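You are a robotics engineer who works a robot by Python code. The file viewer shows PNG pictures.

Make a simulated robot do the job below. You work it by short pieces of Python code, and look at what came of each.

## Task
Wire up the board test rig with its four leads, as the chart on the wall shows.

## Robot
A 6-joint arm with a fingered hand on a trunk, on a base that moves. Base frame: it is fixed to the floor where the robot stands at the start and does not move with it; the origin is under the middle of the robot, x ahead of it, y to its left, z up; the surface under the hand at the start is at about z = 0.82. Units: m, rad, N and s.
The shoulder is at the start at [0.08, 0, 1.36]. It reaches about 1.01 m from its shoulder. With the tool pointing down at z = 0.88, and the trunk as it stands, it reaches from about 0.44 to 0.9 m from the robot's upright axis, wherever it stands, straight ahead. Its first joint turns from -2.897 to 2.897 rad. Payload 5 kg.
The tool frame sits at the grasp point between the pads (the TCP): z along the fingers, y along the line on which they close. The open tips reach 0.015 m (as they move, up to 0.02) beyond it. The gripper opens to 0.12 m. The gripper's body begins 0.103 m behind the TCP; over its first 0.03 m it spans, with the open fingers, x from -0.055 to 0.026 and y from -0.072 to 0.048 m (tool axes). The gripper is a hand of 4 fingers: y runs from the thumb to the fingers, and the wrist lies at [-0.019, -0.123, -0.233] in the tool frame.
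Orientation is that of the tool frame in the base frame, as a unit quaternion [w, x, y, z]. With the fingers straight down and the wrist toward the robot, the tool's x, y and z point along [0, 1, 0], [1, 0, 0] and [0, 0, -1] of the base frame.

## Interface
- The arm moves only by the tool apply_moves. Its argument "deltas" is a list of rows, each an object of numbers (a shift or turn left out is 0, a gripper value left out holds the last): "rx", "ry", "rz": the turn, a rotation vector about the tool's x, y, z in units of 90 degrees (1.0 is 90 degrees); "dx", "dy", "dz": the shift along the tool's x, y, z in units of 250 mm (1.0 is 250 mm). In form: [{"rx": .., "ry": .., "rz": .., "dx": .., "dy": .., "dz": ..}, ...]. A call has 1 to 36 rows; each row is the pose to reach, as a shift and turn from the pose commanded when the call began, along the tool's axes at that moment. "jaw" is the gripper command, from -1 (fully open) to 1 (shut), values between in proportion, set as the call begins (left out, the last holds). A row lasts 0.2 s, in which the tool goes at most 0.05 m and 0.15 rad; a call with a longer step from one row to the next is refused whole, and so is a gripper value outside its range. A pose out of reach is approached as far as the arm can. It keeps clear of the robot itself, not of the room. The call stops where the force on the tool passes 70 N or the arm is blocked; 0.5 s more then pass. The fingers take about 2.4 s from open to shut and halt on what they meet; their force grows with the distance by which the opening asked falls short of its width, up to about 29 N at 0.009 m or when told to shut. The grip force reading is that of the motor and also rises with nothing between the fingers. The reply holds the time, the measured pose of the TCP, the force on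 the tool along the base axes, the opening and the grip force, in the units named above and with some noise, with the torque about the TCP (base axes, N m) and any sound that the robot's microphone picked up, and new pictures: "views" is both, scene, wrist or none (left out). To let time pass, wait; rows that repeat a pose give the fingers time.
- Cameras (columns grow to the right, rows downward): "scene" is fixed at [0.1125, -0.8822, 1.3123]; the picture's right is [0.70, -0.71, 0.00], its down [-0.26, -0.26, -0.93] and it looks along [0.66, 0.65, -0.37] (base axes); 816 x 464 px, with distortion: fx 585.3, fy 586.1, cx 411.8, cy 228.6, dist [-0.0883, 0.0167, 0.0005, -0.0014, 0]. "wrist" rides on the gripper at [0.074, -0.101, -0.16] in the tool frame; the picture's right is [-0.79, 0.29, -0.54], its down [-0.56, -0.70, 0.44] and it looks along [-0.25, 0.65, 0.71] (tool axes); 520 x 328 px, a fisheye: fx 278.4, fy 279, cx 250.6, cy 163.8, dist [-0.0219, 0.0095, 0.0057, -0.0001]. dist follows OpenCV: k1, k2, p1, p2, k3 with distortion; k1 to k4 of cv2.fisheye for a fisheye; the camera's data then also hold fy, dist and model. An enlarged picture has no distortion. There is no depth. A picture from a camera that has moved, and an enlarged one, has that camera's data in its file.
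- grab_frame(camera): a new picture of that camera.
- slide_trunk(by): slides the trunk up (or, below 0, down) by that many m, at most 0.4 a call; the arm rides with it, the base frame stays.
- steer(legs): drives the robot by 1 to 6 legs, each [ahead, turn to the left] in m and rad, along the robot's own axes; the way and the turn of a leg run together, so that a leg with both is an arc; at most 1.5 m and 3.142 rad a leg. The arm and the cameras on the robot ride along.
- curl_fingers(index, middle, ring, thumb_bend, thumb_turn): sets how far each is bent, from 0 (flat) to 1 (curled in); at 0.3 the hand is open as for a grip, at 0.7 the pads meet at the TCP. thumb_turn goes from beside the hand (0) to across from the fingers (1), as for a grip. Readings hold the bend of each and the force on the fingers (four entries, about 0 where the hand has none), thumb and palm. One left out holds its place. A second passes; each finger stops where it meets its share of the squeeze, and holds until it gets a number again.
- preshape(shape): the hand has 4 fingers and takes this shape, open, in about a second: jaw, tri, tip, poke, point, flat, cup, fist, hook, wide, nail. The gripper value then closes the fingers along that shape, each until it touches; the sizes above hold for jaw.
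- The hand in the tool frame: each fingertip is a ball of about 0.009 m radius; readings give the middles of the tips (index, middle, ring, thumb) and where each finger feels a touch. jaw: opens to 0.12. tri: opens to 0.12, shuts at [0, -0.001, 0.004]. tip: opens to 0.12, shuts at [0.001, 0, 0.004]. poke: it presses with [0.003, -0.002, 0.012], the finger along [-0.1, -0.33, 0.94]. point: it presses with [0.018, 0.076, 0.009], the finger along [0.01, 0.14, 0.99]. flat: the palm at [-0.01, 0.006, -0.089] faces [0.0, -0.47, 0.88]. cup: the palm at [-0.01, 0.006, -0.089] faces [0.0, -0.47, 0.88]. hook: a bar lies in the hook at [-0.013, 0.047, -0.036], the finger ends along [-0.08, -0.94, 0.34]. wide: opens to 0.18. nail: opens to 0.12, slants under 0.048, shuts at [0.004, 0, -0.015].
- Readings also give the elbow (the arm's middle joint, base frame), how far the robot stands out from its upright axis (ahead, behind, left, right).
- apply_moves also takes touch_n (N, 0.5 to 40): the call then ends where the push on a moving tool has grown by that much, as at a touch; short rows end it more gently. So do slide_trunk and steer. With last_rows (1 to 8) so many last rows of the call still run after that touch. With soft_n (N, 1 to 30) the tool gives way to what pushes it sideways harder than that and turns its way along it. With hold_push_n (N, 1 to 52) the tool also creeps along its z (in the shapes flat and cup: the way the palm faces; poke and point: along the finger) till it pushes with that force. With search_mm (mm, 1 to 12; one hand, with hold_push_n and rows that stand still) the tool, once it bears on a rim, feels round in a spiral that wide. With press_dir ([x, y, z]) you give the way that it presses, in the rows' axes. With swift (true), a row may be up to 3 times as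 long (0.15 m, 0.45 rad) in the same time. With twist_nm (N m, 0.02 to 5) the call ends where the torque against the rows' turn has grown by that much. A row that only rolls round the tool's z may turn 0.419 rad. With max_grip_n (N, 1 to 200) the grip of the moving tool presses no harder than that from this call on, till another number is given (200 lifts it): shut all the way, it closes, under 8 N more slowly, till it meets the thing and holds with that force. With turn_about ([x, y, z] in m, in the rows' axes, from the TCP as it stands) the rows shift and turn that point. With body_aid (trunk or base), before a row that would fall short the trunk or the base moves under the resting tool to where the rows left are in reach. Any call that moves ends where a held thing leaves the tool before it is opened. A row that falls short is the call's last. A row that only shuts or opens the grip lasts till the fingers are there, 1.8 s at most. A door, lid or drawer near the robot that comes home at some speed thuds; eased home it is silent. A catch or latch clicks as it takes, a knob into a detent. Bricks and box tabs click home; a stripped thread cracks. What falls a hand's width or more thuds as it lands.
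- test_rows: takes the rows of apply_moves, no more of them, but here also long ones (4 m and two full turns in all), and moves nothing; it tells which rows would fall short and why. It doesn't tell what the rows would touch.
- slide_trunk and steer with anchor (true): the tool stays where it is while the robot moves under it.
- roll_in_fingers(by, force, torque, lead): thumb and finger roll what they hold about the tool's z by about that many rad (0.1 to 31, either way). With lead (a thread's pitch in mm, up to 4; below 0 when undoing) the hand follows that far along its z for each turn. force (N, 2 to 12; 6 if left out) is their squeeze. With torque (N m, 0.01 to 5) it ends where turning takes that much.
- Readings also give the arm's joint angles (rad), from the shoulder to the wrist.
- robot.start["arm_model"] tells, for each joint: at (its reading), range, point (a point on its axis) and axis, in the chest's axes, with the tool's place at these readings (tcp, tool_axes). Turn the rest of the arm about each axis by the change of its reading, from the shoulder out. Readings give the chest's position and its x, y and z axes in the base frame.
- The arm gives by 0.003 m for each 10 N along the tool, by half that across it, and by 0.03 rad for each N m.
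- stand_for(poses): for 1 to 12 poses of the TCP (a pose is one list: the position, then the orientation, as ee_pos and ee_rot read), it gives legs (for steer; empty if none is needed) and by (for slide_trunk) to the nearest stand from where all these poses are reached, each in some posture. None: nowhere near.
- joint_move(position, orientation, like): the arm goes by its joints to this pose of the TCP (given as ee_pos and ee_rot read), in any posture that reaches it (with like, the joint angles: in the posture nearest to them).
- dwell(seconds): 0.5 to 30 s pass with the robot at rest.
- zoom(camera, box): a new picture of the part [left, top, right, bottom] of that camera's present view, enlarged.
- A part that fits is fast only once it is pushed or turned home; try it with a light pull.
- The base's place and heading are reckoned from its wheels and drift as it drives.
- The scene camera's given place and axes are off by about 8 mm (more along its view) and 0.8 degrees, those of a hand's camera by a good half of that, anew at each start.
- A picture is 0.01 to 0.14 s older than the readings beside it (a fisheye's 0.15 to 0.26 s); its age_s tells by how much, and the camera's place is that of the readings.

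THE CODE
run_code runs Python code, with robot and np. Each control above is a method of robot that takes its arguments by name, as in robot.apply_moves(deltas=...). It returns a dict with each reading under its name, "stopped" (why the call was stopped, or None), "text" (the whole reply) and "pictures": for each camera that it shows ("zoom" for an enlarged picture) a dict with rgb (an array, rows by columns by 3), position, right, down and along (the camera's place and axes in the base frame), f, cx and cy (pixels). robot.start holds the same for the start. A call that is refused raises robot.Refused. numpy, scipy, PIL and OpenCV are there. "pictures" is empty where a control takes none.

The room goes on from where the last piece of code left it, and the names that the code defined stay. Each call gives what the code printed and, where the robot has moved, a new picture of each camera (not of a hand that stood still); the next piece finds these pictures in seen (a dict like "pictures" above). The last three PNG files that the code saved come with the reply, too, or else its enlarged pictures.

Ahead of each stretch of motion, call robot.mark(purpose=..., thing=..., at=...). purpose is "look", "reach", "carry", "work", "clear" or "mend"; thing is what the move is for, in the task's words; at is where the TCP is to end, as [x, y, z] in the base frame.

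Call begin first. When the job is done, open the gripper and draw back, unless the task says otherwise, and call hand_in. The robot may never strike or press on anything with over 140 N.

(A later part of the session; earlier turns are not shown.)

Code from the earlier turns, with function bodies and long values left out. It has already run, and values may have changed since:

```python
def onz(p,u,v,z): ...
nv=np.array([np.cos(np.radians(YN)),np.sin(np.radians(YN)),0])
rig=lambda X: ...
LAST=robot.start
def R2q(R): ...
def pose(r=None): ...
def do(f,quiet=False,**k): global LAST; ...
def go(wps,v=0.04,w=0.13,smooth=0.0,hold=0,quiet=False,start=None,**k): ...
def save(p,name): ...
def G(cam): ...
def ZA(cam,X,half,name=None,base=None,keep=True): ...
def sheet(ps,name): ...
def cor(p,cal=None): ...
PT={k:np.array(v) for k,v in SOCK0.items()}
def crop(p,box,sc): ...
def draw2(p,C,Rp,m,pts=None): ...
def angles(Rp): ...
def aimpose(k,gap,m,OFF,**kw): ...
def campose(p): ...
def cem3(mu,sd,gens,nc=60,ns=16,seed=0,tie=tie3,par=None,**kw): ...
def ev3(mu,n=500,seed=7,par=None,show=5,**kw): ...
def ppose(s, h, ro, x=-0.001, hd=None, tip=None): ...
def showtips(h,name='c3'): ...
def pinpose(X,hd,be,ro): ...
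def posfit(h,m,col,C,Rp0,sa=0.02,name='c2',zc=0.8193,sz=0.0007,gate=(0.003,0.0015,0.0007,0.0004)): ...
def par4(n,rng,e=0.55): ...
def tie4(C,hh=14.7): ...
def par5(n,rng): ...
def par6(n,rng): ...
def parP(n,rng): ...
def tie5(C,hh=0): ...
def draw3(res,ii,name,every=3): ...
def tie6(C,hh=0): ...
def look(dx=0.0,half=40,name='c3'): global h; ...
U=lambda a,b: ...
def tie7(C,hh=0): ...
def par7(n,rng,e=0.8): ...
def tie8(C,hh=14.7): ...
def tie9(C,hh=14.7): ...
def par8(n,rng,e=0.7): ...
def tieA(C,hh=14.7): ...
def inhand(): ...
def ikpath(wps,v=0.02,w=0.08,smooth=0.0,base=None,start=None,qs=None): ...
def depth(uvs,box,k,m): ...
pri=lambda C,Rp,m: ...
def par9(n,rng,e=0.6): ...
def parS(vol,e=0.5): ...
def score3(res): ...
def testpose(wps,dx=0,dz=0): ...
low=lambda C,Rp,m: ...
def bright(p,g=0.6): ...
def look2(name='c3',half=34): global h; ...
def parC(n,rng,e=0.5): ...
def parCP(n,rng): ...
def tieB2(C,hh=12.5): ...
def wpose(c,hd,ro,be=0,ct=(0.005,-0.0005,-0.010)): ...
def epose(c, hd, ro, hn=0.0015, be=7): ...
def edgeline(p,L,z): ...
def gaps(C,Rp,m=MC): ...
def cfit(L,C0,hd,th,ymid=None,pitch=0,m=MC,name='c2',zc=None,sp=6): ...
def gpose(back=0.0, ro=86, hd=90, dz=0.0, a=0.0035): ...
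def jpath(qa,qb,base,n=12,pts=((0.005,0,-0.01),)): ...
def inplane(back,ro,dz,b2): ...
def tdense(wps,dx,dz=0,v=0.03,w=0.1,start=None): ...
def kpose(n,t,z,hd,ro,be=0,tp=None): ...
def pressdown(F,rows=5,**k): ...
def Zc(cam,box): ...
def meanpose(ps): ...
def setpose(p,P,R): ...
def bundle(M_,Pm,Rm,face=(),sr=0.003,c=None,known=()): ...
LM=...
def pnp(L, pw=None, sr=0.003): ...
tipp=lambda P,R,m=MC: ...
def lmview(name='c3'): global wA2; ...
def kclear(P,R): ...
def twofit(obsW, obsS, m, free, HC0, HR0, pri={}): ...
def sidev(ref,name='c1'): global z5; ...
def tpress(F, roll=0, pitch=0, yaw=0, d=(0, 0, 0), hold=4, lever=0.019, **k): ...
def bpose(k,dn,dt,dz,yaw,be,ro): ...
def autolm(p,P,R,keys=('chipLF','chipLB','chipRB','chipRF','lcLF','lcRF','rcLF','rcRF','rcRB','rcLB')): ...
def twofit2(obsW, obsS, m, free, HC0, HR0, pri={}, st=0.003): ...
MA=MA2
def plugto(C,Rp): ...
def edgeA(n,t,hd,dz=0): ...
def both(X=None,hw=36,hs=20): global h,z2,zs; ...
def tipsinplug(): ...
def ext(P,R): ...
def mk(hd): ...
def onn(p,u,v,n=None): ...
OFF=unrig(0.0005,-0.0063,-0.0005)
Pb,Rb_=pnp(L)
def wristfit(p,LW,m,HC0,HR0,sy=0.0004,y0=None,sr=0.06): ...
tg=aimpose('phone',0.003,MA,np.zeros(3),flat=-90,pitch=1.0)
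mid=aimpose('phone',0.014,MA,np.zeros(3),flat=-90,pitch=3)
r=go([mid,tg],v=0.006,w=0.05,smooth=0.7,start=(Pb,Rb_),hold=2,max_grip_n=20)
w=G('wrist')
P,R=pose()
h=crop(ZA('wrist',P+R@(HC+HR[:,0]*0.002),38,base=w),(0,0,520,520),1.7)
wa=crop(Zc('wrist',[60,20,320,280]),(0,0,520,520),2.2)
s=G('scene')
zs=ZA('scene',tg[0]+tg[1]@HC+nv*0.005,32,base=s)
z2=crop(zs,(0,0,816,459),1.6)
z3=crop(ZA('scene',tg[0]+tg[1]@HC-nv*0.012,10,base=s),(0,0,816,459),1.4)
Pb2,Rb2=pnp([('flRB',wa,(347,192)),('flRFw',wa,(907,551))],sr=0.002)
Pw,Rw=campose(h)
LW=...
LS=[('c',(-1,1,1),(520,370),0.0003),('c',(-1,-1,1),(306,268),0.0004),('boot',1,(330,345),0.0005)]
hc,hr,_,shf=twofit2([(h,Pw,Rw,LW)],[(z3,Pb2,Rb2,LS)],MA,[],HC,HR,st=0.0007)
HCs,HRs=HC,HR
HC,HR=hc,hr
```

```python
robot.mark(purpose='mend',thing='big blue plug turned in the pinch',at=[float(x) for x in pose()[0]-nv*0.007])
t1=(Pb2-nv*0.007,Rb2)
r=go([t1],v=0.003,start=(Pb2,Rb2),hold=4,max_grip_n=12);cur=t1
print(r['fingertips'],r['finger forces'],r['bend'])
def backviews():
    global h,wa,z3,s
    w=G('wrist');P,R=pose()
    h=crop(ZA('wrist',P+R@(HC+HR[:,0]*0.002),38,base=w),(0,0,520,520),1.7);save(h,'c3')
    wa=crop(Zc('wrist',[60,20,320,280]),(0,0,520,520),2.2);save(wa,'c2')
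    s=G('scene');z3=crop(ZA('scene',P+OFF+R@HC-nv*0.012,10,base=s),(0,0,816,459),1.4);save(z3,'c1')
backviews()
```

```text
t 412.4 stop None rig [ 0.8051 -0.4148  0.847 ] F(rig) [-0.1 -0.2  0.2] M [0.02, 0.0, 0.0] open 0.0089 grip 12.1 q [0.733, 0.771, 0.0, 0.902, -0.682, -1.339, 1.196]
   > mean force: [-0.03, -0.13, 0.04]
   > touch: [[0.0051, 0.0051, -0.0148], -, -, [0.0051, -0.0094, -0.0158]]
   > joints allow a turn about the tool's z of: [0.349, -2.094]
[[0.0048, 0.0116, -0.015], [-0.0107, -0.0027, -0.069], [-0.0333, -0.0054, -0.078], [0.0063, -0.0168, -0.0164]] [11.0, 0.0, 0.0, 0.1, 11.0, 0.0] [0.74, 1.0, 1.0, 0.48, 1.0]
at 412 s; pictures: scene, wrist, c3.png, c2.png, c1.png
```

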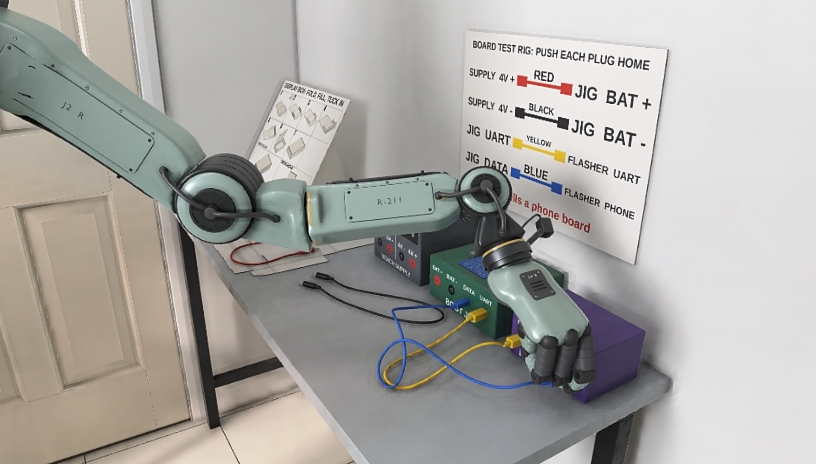

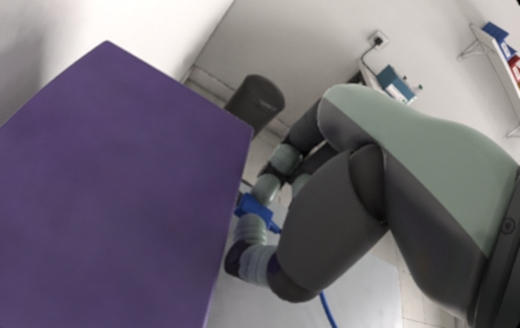

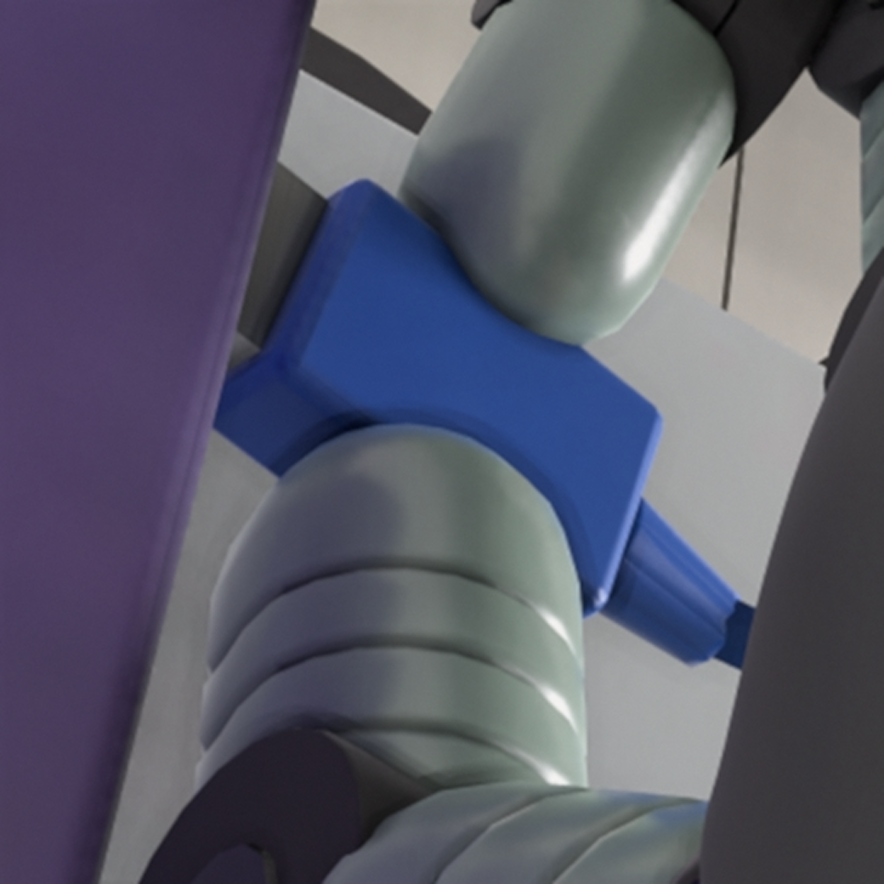

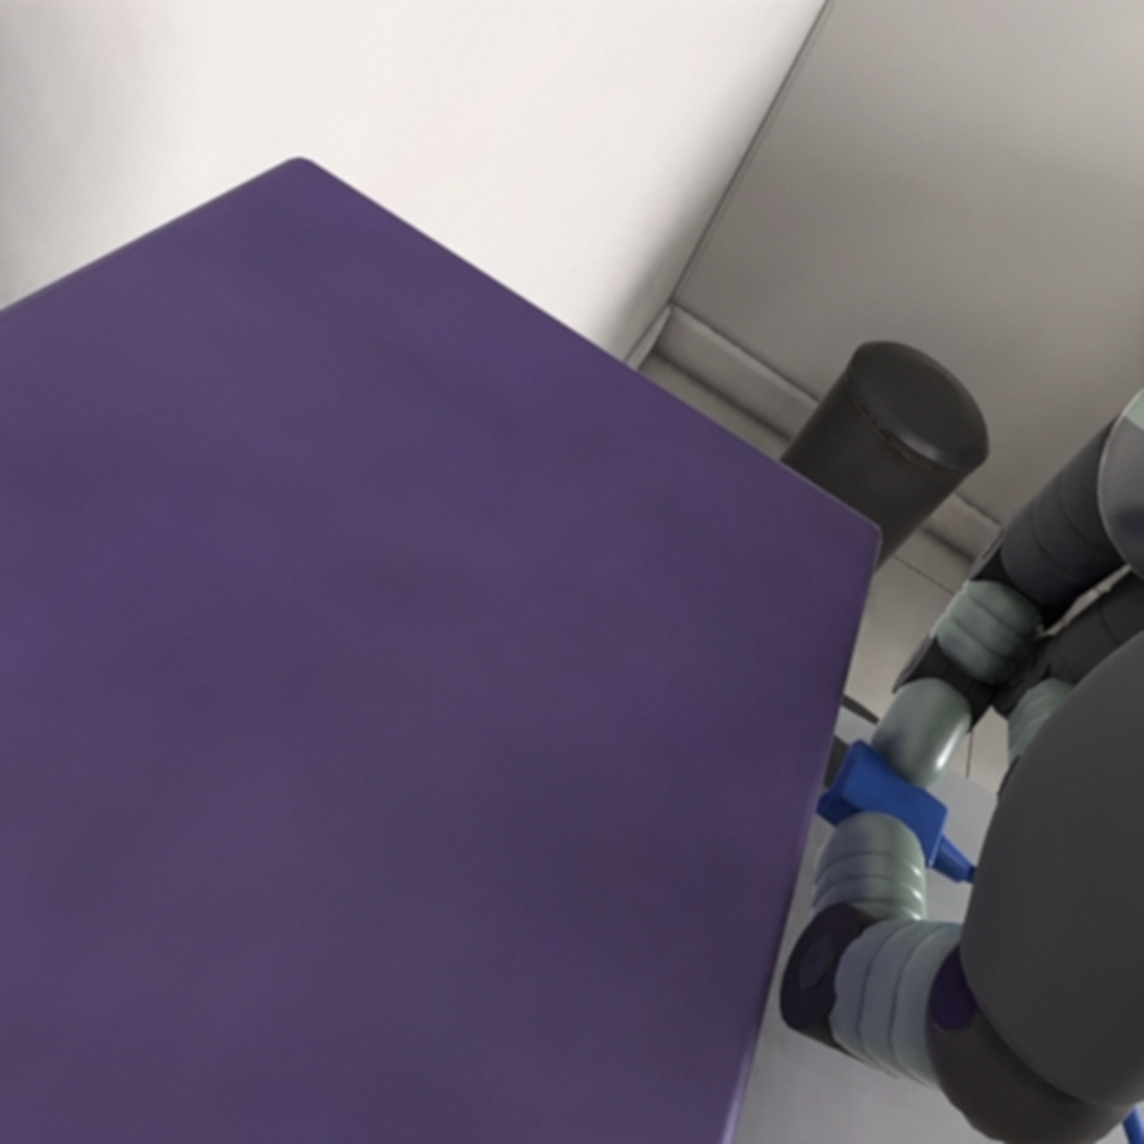

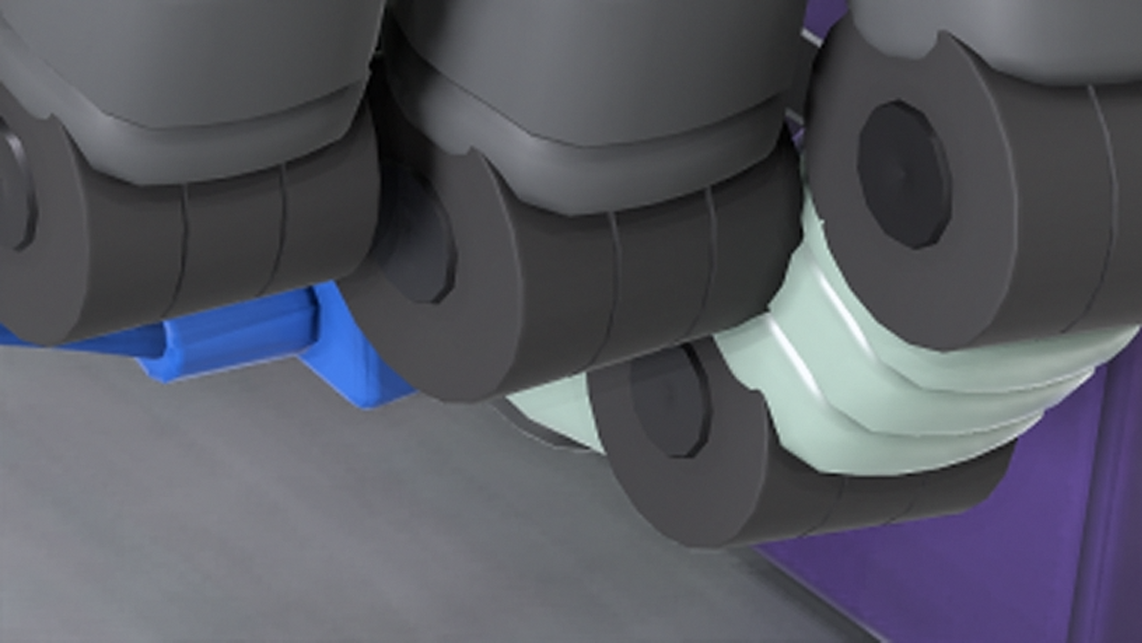

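```python
Pb3,Rb3=pnp([('flRB',wa,(299,157)),('flRFw',wa,(879,528))],sr=0.002)
print('true-target',((rig(Pb3)-rig(cur[0]))*1000).round(1))
Pw,Rw=campose(h)
LW=[('c',(1,1,-1),(365,183),0.0002),('c',(1,-1,-1),(293,366),0.0004),('c',(1,-1,1),(212,418),0.0005),('c',(-1,1,-1),(661,416),0.0002),('c',(-1,-1,-1),(601,603),0.0003),('root',(1,-1),(327,199),0.0004),('boot',1,(716,636),0.0005)]
LS=[('c',(-1,1,1),(366,405),0.0003),('boot',1,(158,345),0.0008)]
HC,HR,_,shf=twofit2([(h,Pw,Rw,LW)],[(z3,Pb3,Rb3,LS)],MA,[],HCs,HRs,st=0.0007)
inhand();tipsinplug();print('tip now',tipp(Pb3,Rb3,MA),angles(Rb3@HR))
save(draw2(h,Pw+Rw@HC,Rw@HR,MA),'c3');save(draw2(z3,Pb3+shf+Rb3@HC,Rb3@HR,MA),'c1')
```

```text
off(rig) mm [-2.47 -6.23 -1.47] rot [ 0.   -0.03 -0.03] sd [0.23 0.47 0.38] res [ 0.3 -0.2 -0.2  0.2]
true-target [-0.2 -0.3 -1.2]
{} sd [0.31 0.44 0.61] [1.5 1.  0.8] shift [ 0.2 -0.   0.2] res [-0.1 -0.7 -0.4 -0.3 -1.1  0.1 -0.   0.1  1.1  0.8  0.8  1.  -0.7 -0.9 -0.   0.3 -0.1 -0.6  0.2 -0.1  0.2]
HC [  4.8  -2.5 -12.4] in-hand yaw(left) -3.7 lean -2.5 alpha 95.5
ball [ 1.  13.7 -3.9] touch [ 0.9  7.3 -3. ]
ball [  0.8 -14.7  -2.6] touch [ 0.  -7.2 -2.7]
tip now [ 0.8308 -0.4206  0.8588] yaw(rig) -7.6 pitch 4.6 left side up 0.6
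at 412 s; pictures: c3.png, c1.png
```

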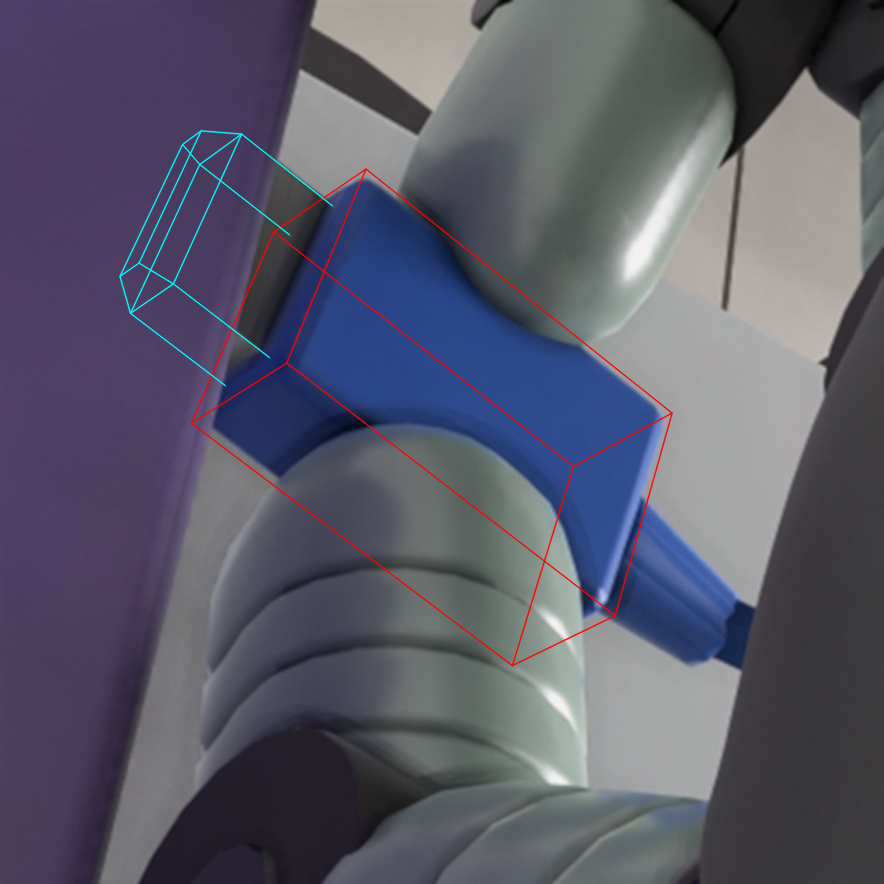

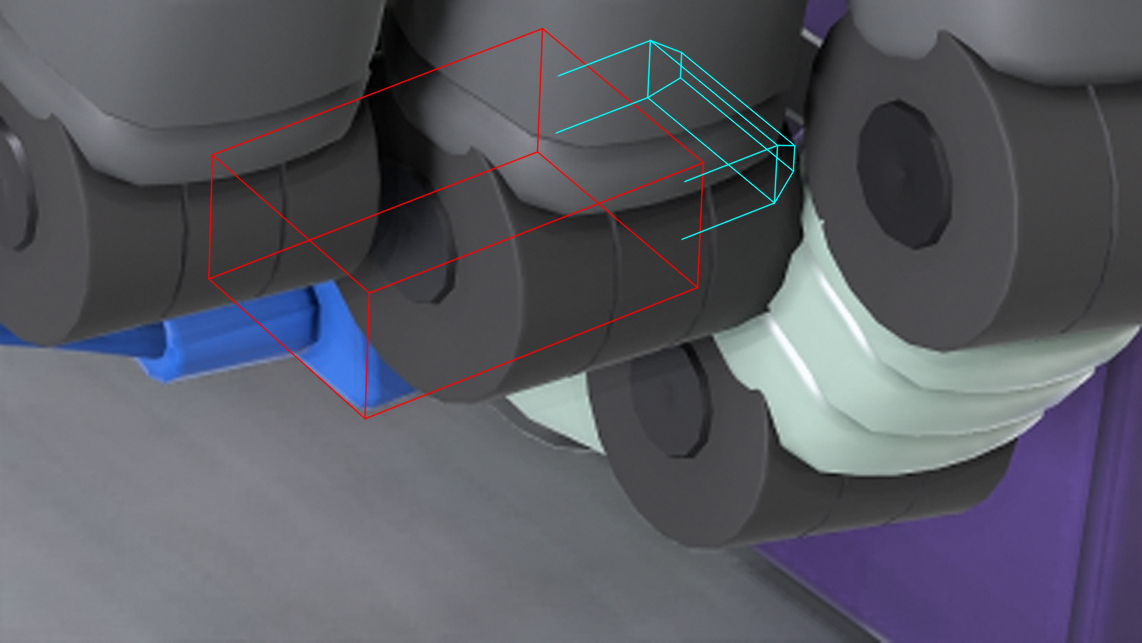

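```python
tg=aimpose('phone',0.003,MA,np.zeros(3),flat=-90,pitch=1.0)
robot.mark(purpose='work',thing='big blue plug into FLASHER PHONE',at=[float(x) for x in aimpose('phone',-0.009,MA,OFF,flat=-90)[0]])
print(((rig(tg[0])-rig(Pb3))*1000).round(1))
r=go([tg],v=0.002,w=0.035,start=(Pb3,Rb3),hold=2);cur=tg
print(r['fingertips'][::3],r['finger forces'])
backviews();Pw,Rw=campose(h);sheet([h,draw2(h,Pw+Rw@HC,Rw@HR,MA)],'c3')
```

```text
[ 5.  -1.1 -0. ]
t 414.2 stop None rig [ 0.8113 -0.4139  0.8473] F(rig) [-0.2  0.8  0.6] M [-0.02, 0.03, 0.05] open 0.0094 grip 12.3 q [0.744, 0.784, 0.0, 0.89, -0.646, -1.299, 1.042]
   > mean force: [0.13, 0.37, -0.01]
   > touch: [[0.0041, 0.0058, -0.014], -, -, [0.0044, -0.0107, -0.0164]]
   > joints allow a turn about the tool's z of: [0.349, -1.92]
[[0.0048, 0.0116, -0.015], [0.0039, -0.0167, -0.0173]] [10.9, 0.0, 0.0, 0.0, 11.0, 0.1]
at 414 s; pictures: scene, wrist, c2.png, c1.png, c3.png
```

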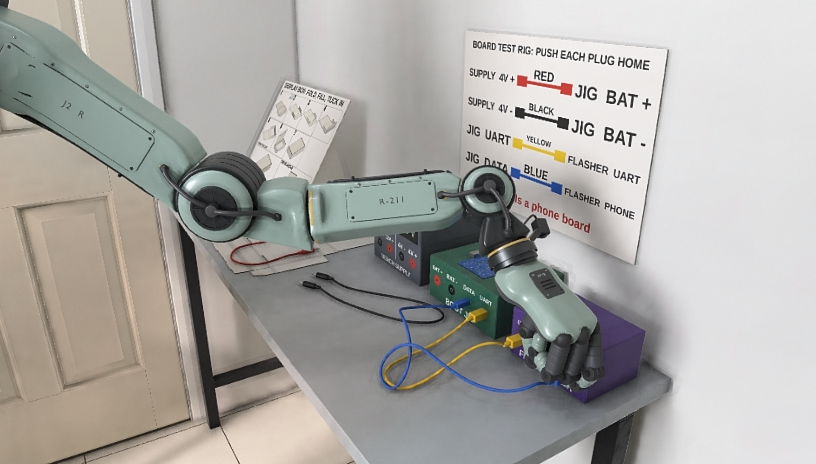

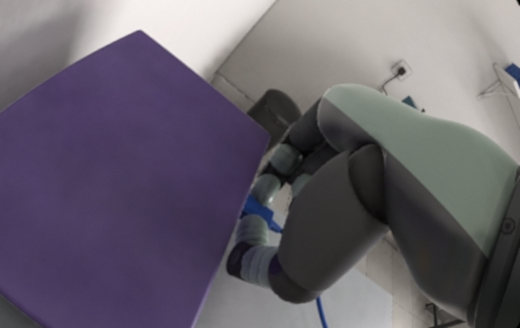

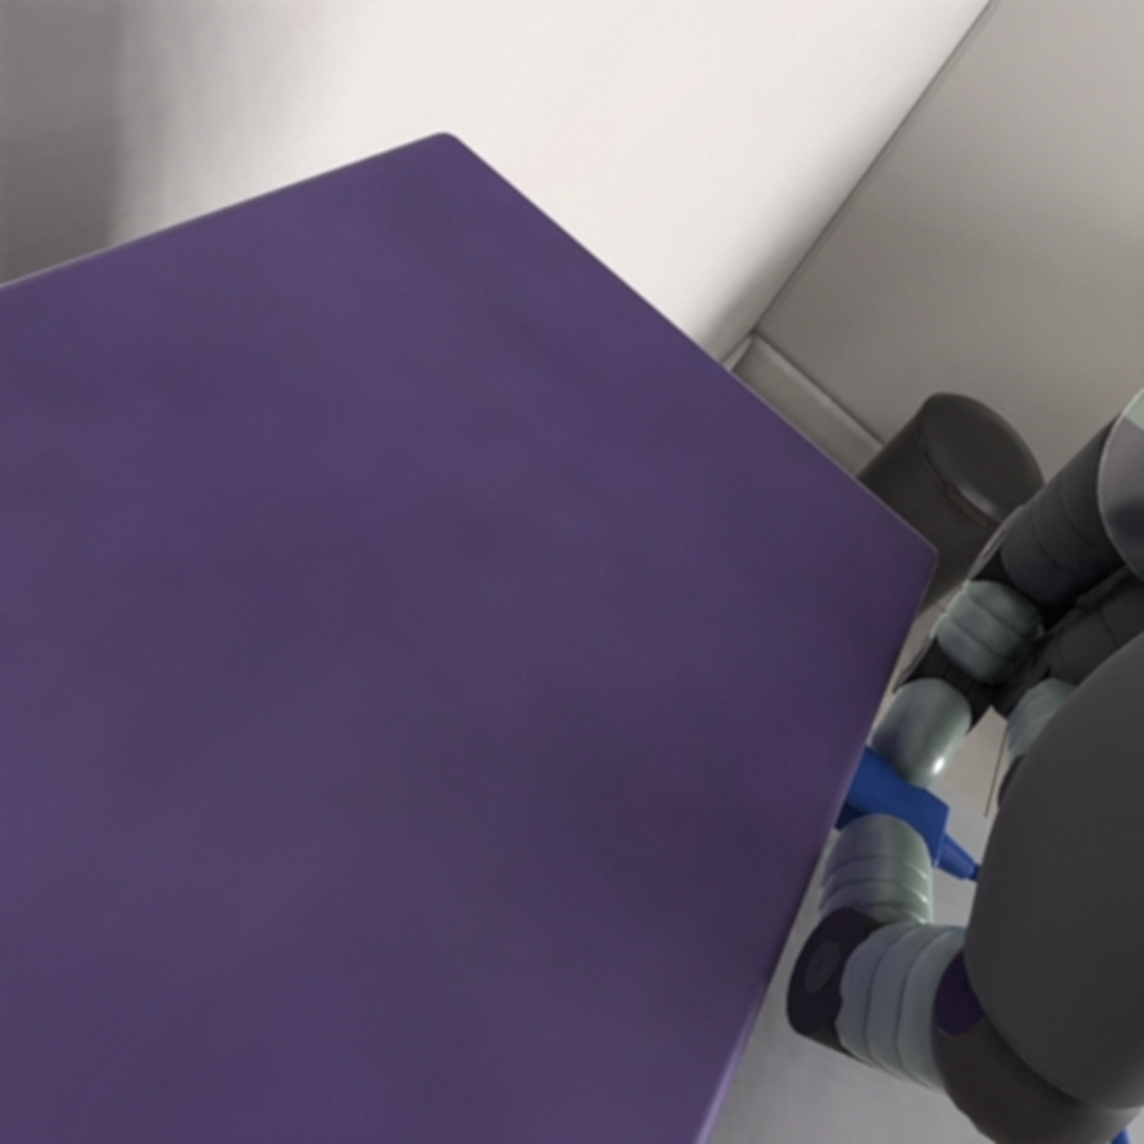

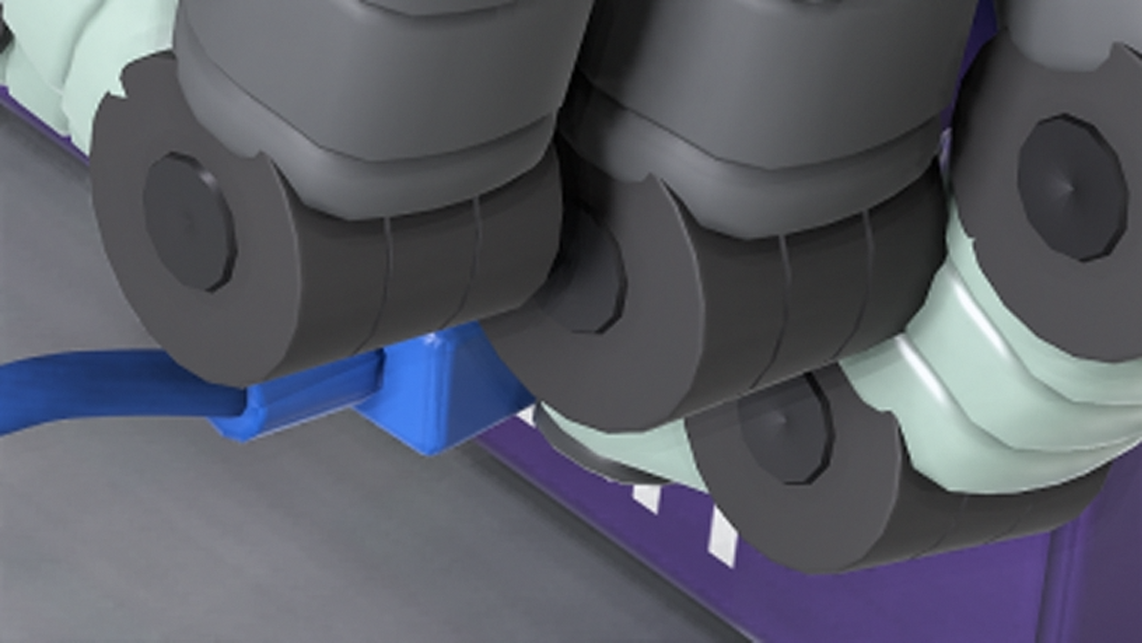

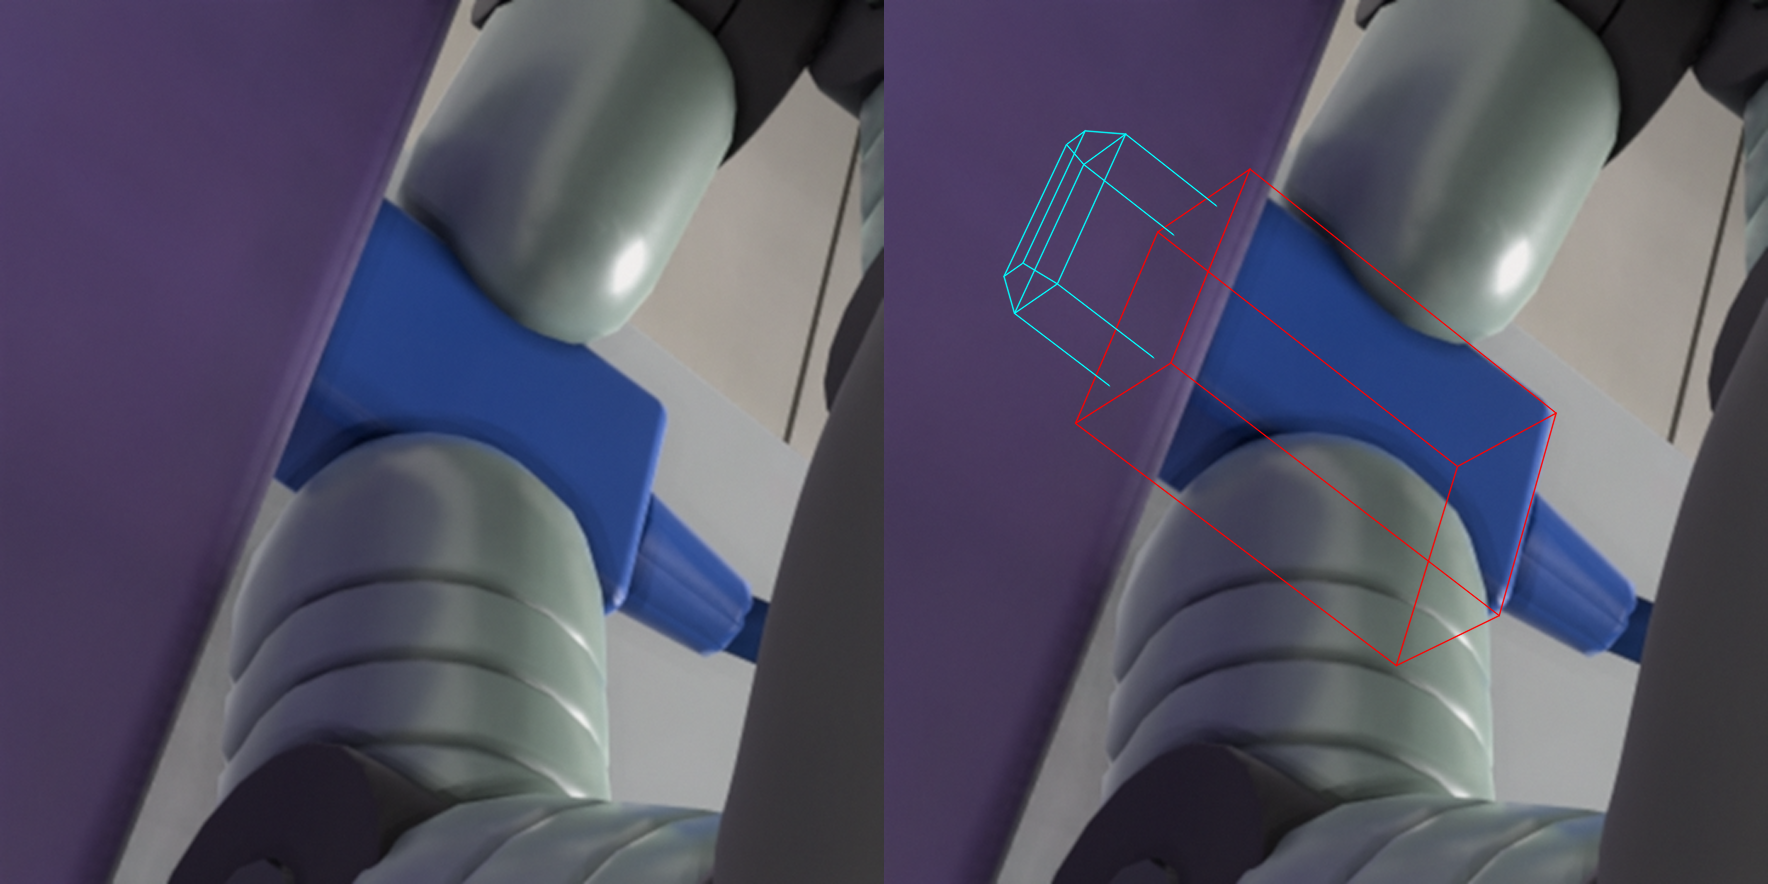

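```python
r=do(robot.dwell,seconds=1.5)
print(r['fingertips'][::3],r['finger forces'])
backviews();Pw,Rw=campose(h);sheet([h,draw2(h,Pw+Rw@HC,Rw@HR,MA)],'c3')
```

```text
t 415.7 stop None rig [ 0.8113 -0.4139  0.8473] F(rig) [-0.  -1.1  0.3] M [-0.02, 0.02, 0.01] open 0.0093 grip 12.6 q [0.744, 0.784, 0.0, 0.892, -0.646, -1.299, 1.042]
   > mean force: [-0.03, -0.04, -0.07]
   > touch: [[0.0035, 0.0059, -0.0142], -, -, [0.0037, -0.0106, -0.0158]]
[[0.0048, 0.0116, -0.015], [0.0037, -0.0167, -0.0173]] [11.0, 0.0, 0.0, 0.0, 11.0, 0.1]
at 416 s; pictures: scene, wrist, c2.png, c1.png, c3.png
```

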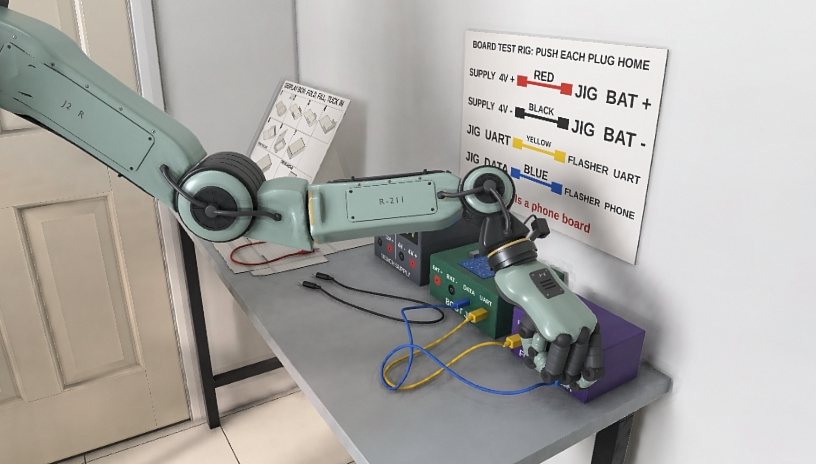

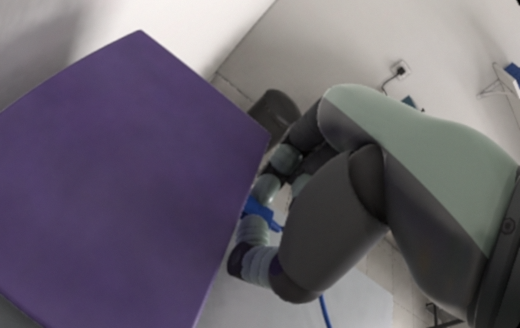

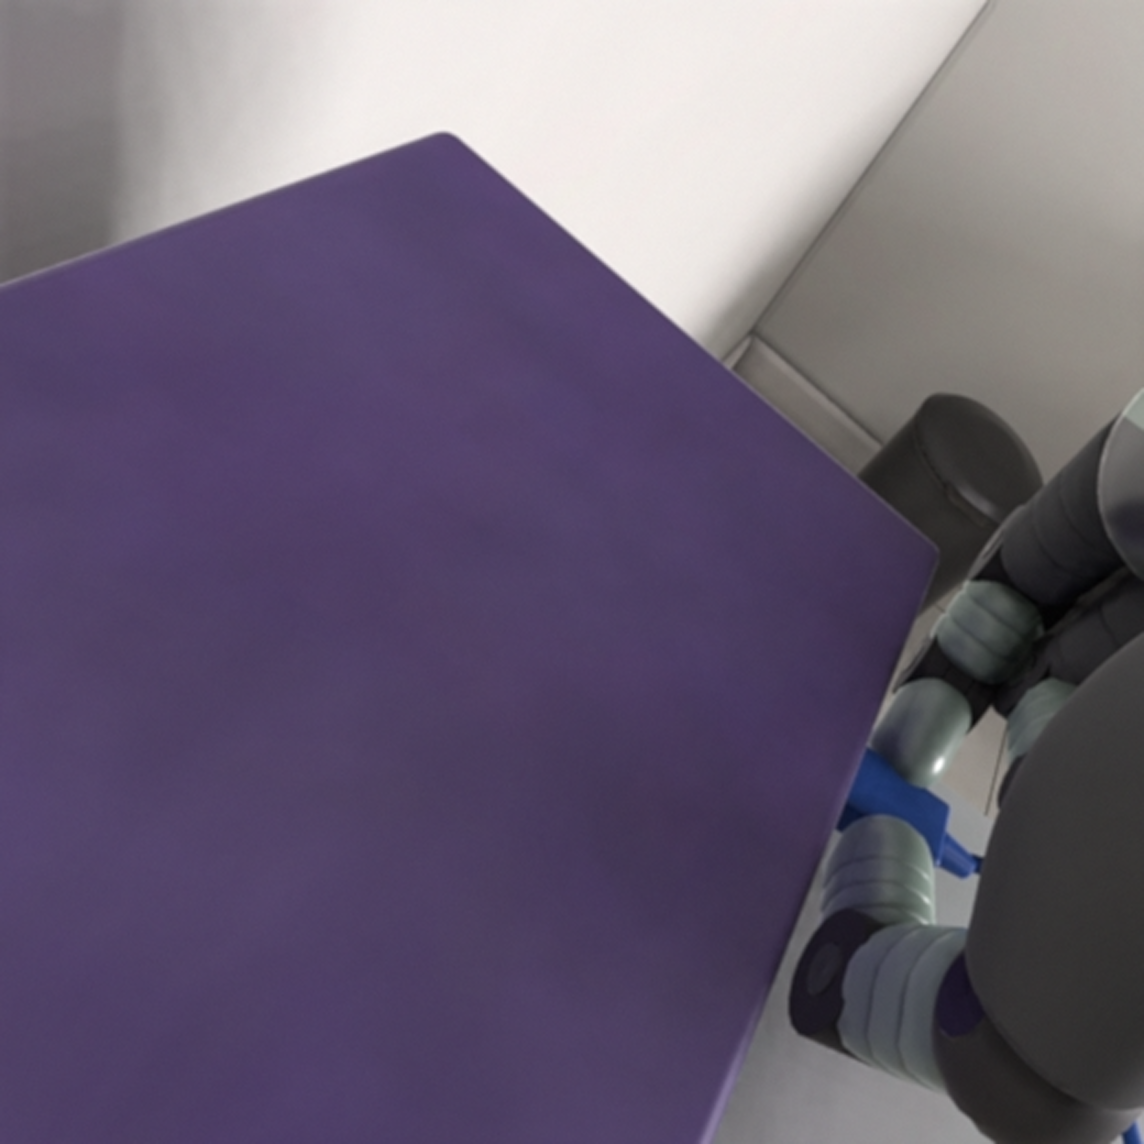

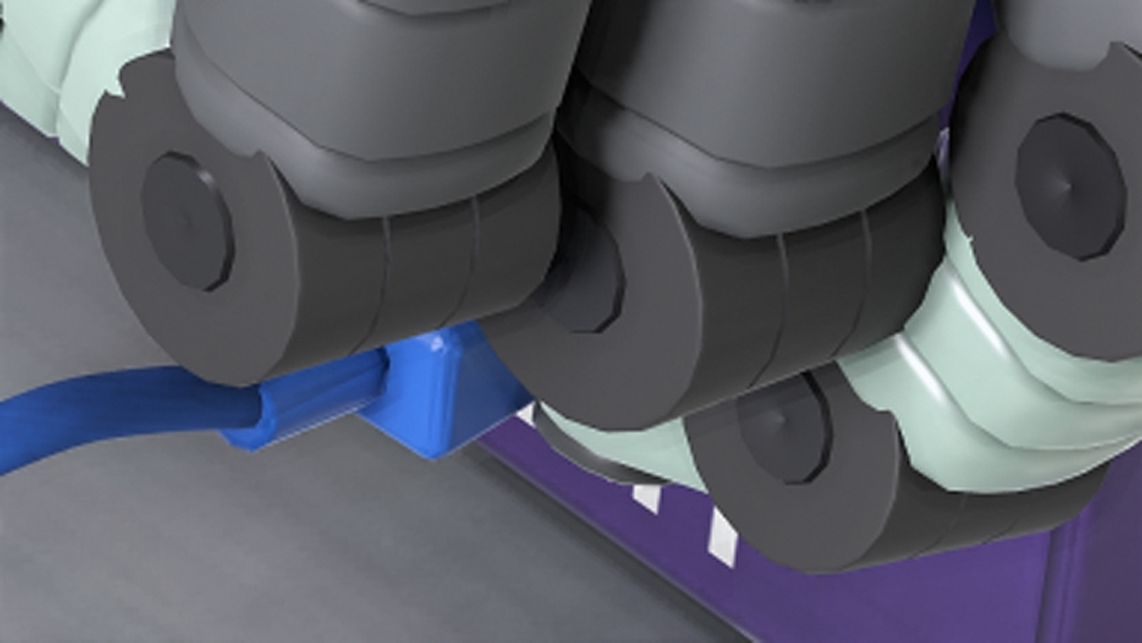

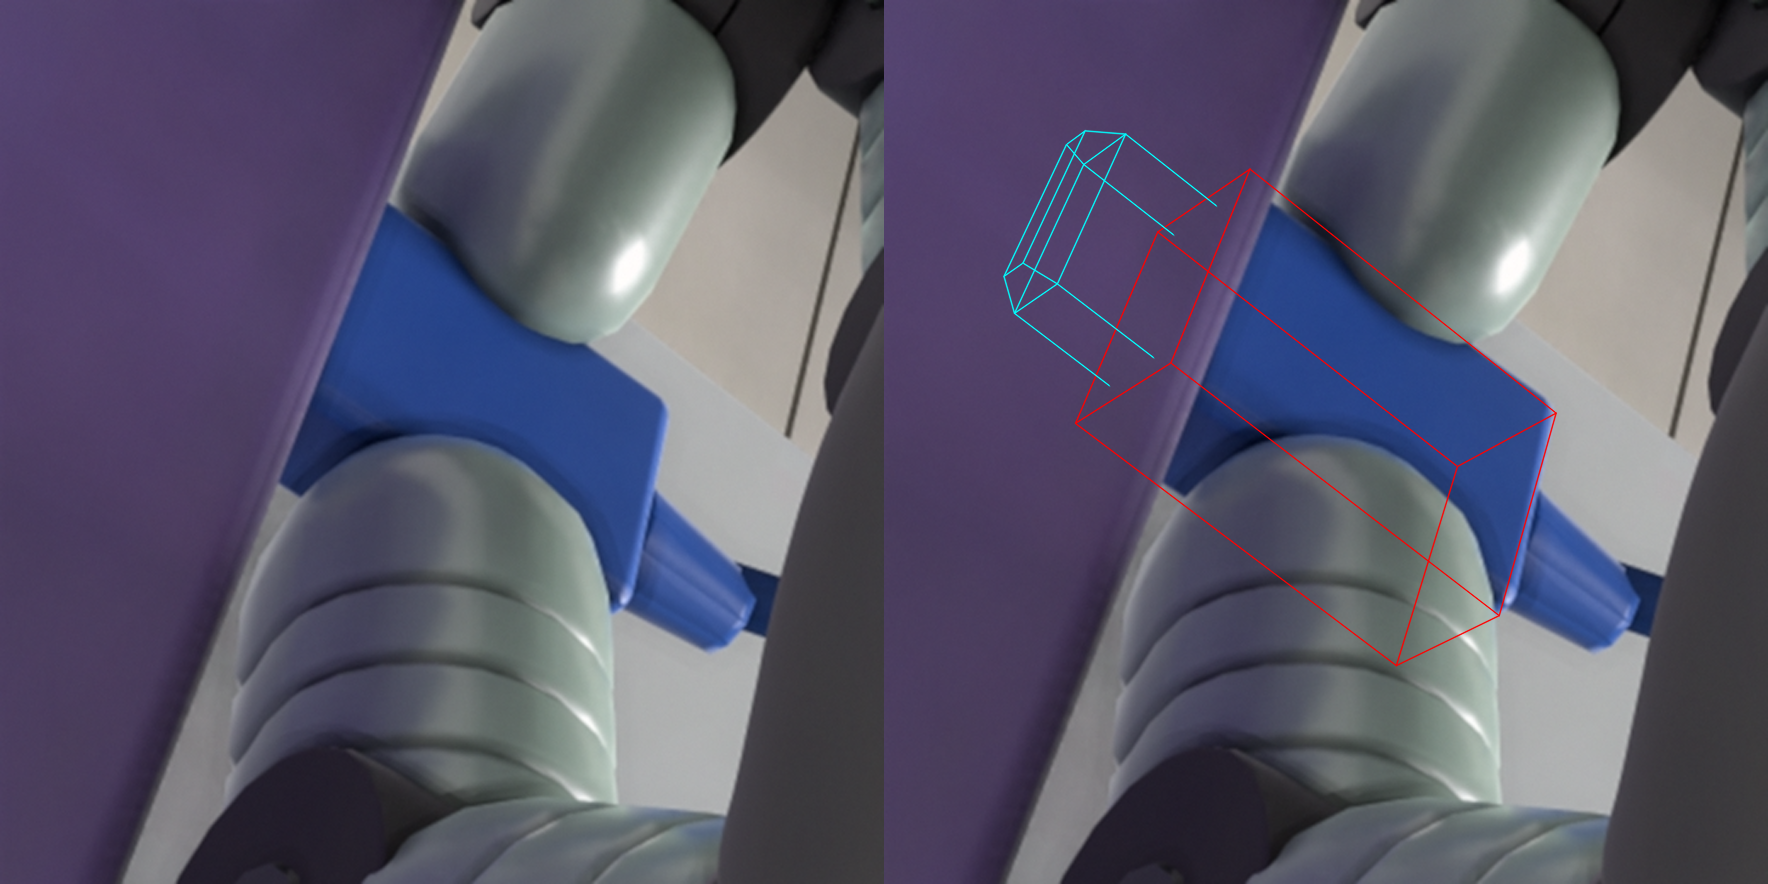

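```python
Pb3,Rb3=pnp([('flRB',wa,(446,131)),('flRFw',wa,(938,549))],sr=0.002)
print('true-target',((rig(Pb3)-rig(cur[0]))*1000).round(1))
Pw,Rw=campose(h)
LW=[('c',(-1,1,-1),(666,407),0.0002),('c',(-1,-1,-1),(628,601),0.0003),('e',(0,1,-1),(390,204),0.0002),('e',(0,1,-1),(590,344),0.0002),('e',(0,-1,1),(281,482),0.0002),('boot',1,(728,620),0.0005)]
LS=[('c',(-1,1,1),(434,458),0.0002),('c',(-1,1,-1),(444,341),0.0003),('e',(0,1,1),(530,403),0.0002),('boot',1,(247,413),0.0006)]
HC,HR,_,shf=twofit2([(h,Pw,Rw,LW)],[(z3,Pb3,Rb3,LS)],MA,[],HC,HR,st=0.0005)
inhand();tipsinplug();print('tip now',tipp(Pb3,Rb3,MA),angles(Rb3@HR),'slot',rig(PT['phone']),'shift',rig(shf))
save(draw2(h,Pw+Rw@HC,Rw@HR,MA),'c3');save(draw2(z3,Pb3+shf+Rb3@HC,Rb3@HR,MA),'c1')
```

```text
off(rig) mm [-1.72 -7.79 -1.04] rot [ 0.   -0.05 -0.04] sd [0.22 0.47 0.36] res [ 0.4 -0.3 -0.4  0.3]
true-target [ 0.6 -0.2 -0. ]
{} sd [0.28 0.3  0.42] [1.4 0.9 0.8] shift [-0.   0.1  0. ] res [ 0.3 -0.4  0.3  0.6  0.5 -0.7 -0.4 -0.6 -0.9 -0.  -0.2  0.6  0.4  0.2 -1.2 -0.8 -0.   0.1  0. ]
HC [  4.1  -2.5 -12.9] in-hand yaw(left) 0.3 lean -3.8 alpha 96.3
ball [ 0.7 13.8 -3.6] touch [-0.6  8.2 -2.3]
ball [ -0.  -14.6  -2.9] touch [-0.2 -8.3 -2. ]
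tip now [ 0.8362 -0.4169  0.8579] yaw(rig) 4.0 pitch 1.9 left side up -0.9 slot [ 0.8393 -0.4183  0.8572] shift [-0.      0.0001  0.    ]
at 416 s; pictures: c3.png, c1.png
```

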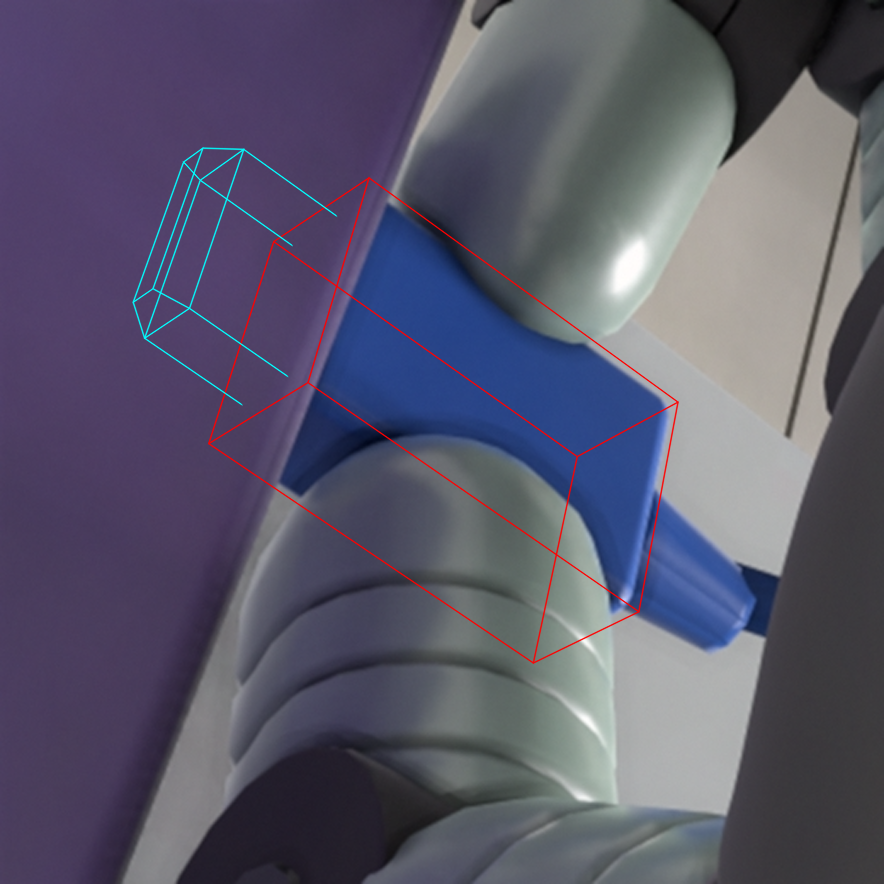

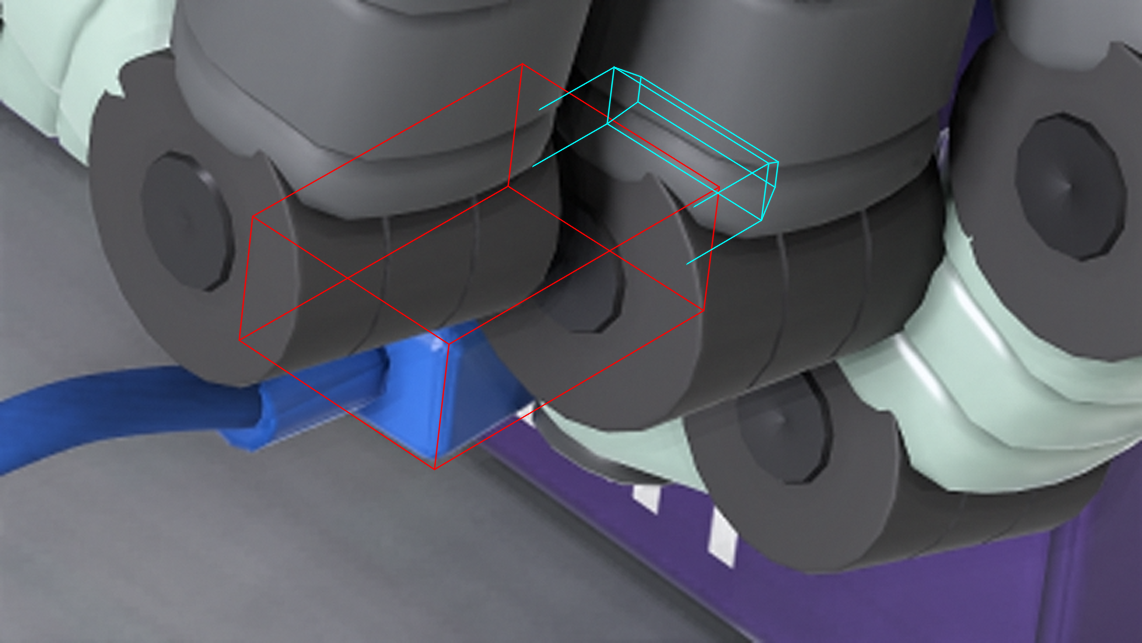

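```python
t1=aimpose('phone',0.0022,MA,np.zeros(3),flat=-90,pitch=1.0,yaw=0.5)
t2=aimpose('phone',-0.007,MA,np.zeros(3),flat=-90,pitch=1.0,yaw=0.5)
r=go([t1],v=0.001,w=0.025,start=(Pb3,Rb3),hold=1)
P1=pose()[0]
r=go([t2],v=0.0012,start=t1,touch_n=3.5,hold=1)
print('moved',((rig(pose()[0])-rig(P1))*1000).round(1),r['fingertips'][::3],r['finger forces'])
backviews();Pw,Rw=campose(h);sheet([h,draw2(h,Pw+Rw@HC,Rw@HR,MA)],'c3')
```

```text
t 417.1 stop None rig [ 0.8115 -0.4142  0.8472] F(rig) [0.8 0.3 0. ] M [-0.02, 0.01, -0.02] open 0.0093 grip 12.0 q [0.728, 0.817, 0.0, 0.82, -0.695, -1.316, 1.127]
   > touch: [[0.004, 0.0067, -0.014], -, -, [0.0029, -0.0094, -0.0161]]
   > joints allow a turn about the tool's z of: [0.175, -1.92]
t 419.3 stop stopped in row 9: the force on the tool changed by as much as was asked; the commanded pose now lies on the row's line, as far along as the tool got rig [ 0.8158 -0.4158  0.847 ] F(rig) [-0.6 -1.1  0.6] M [0.0, -0.02, -0.04] open 0.0092 grip 12.4 q [0.724, 0.836, 0.0, 0.782, -0.698, -1.304, 1.141]
   > touch: [[0.0041, 0.0058, -0.014], -, -, [0.0024, -0.0096, -0.0162]]
   > joints allow a turn about the tool's z of: [0.175, -1.92]
   > stopped in row 9: the force on the tool changed by as much as was asked; the commanded pose now lies on the row's line, as far along as the tool got
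moved [ 4.3 -1.6 -0.2] [[0.0048, 0.0116, -0.015], [0.0024, -0.0163, -0.0172]] [11.2, 0.0, 0.0, 0.0, 10.5, 0.0]
at 419 s; pictures: scene, wrist, c2.png, c1.png, c3.png
```

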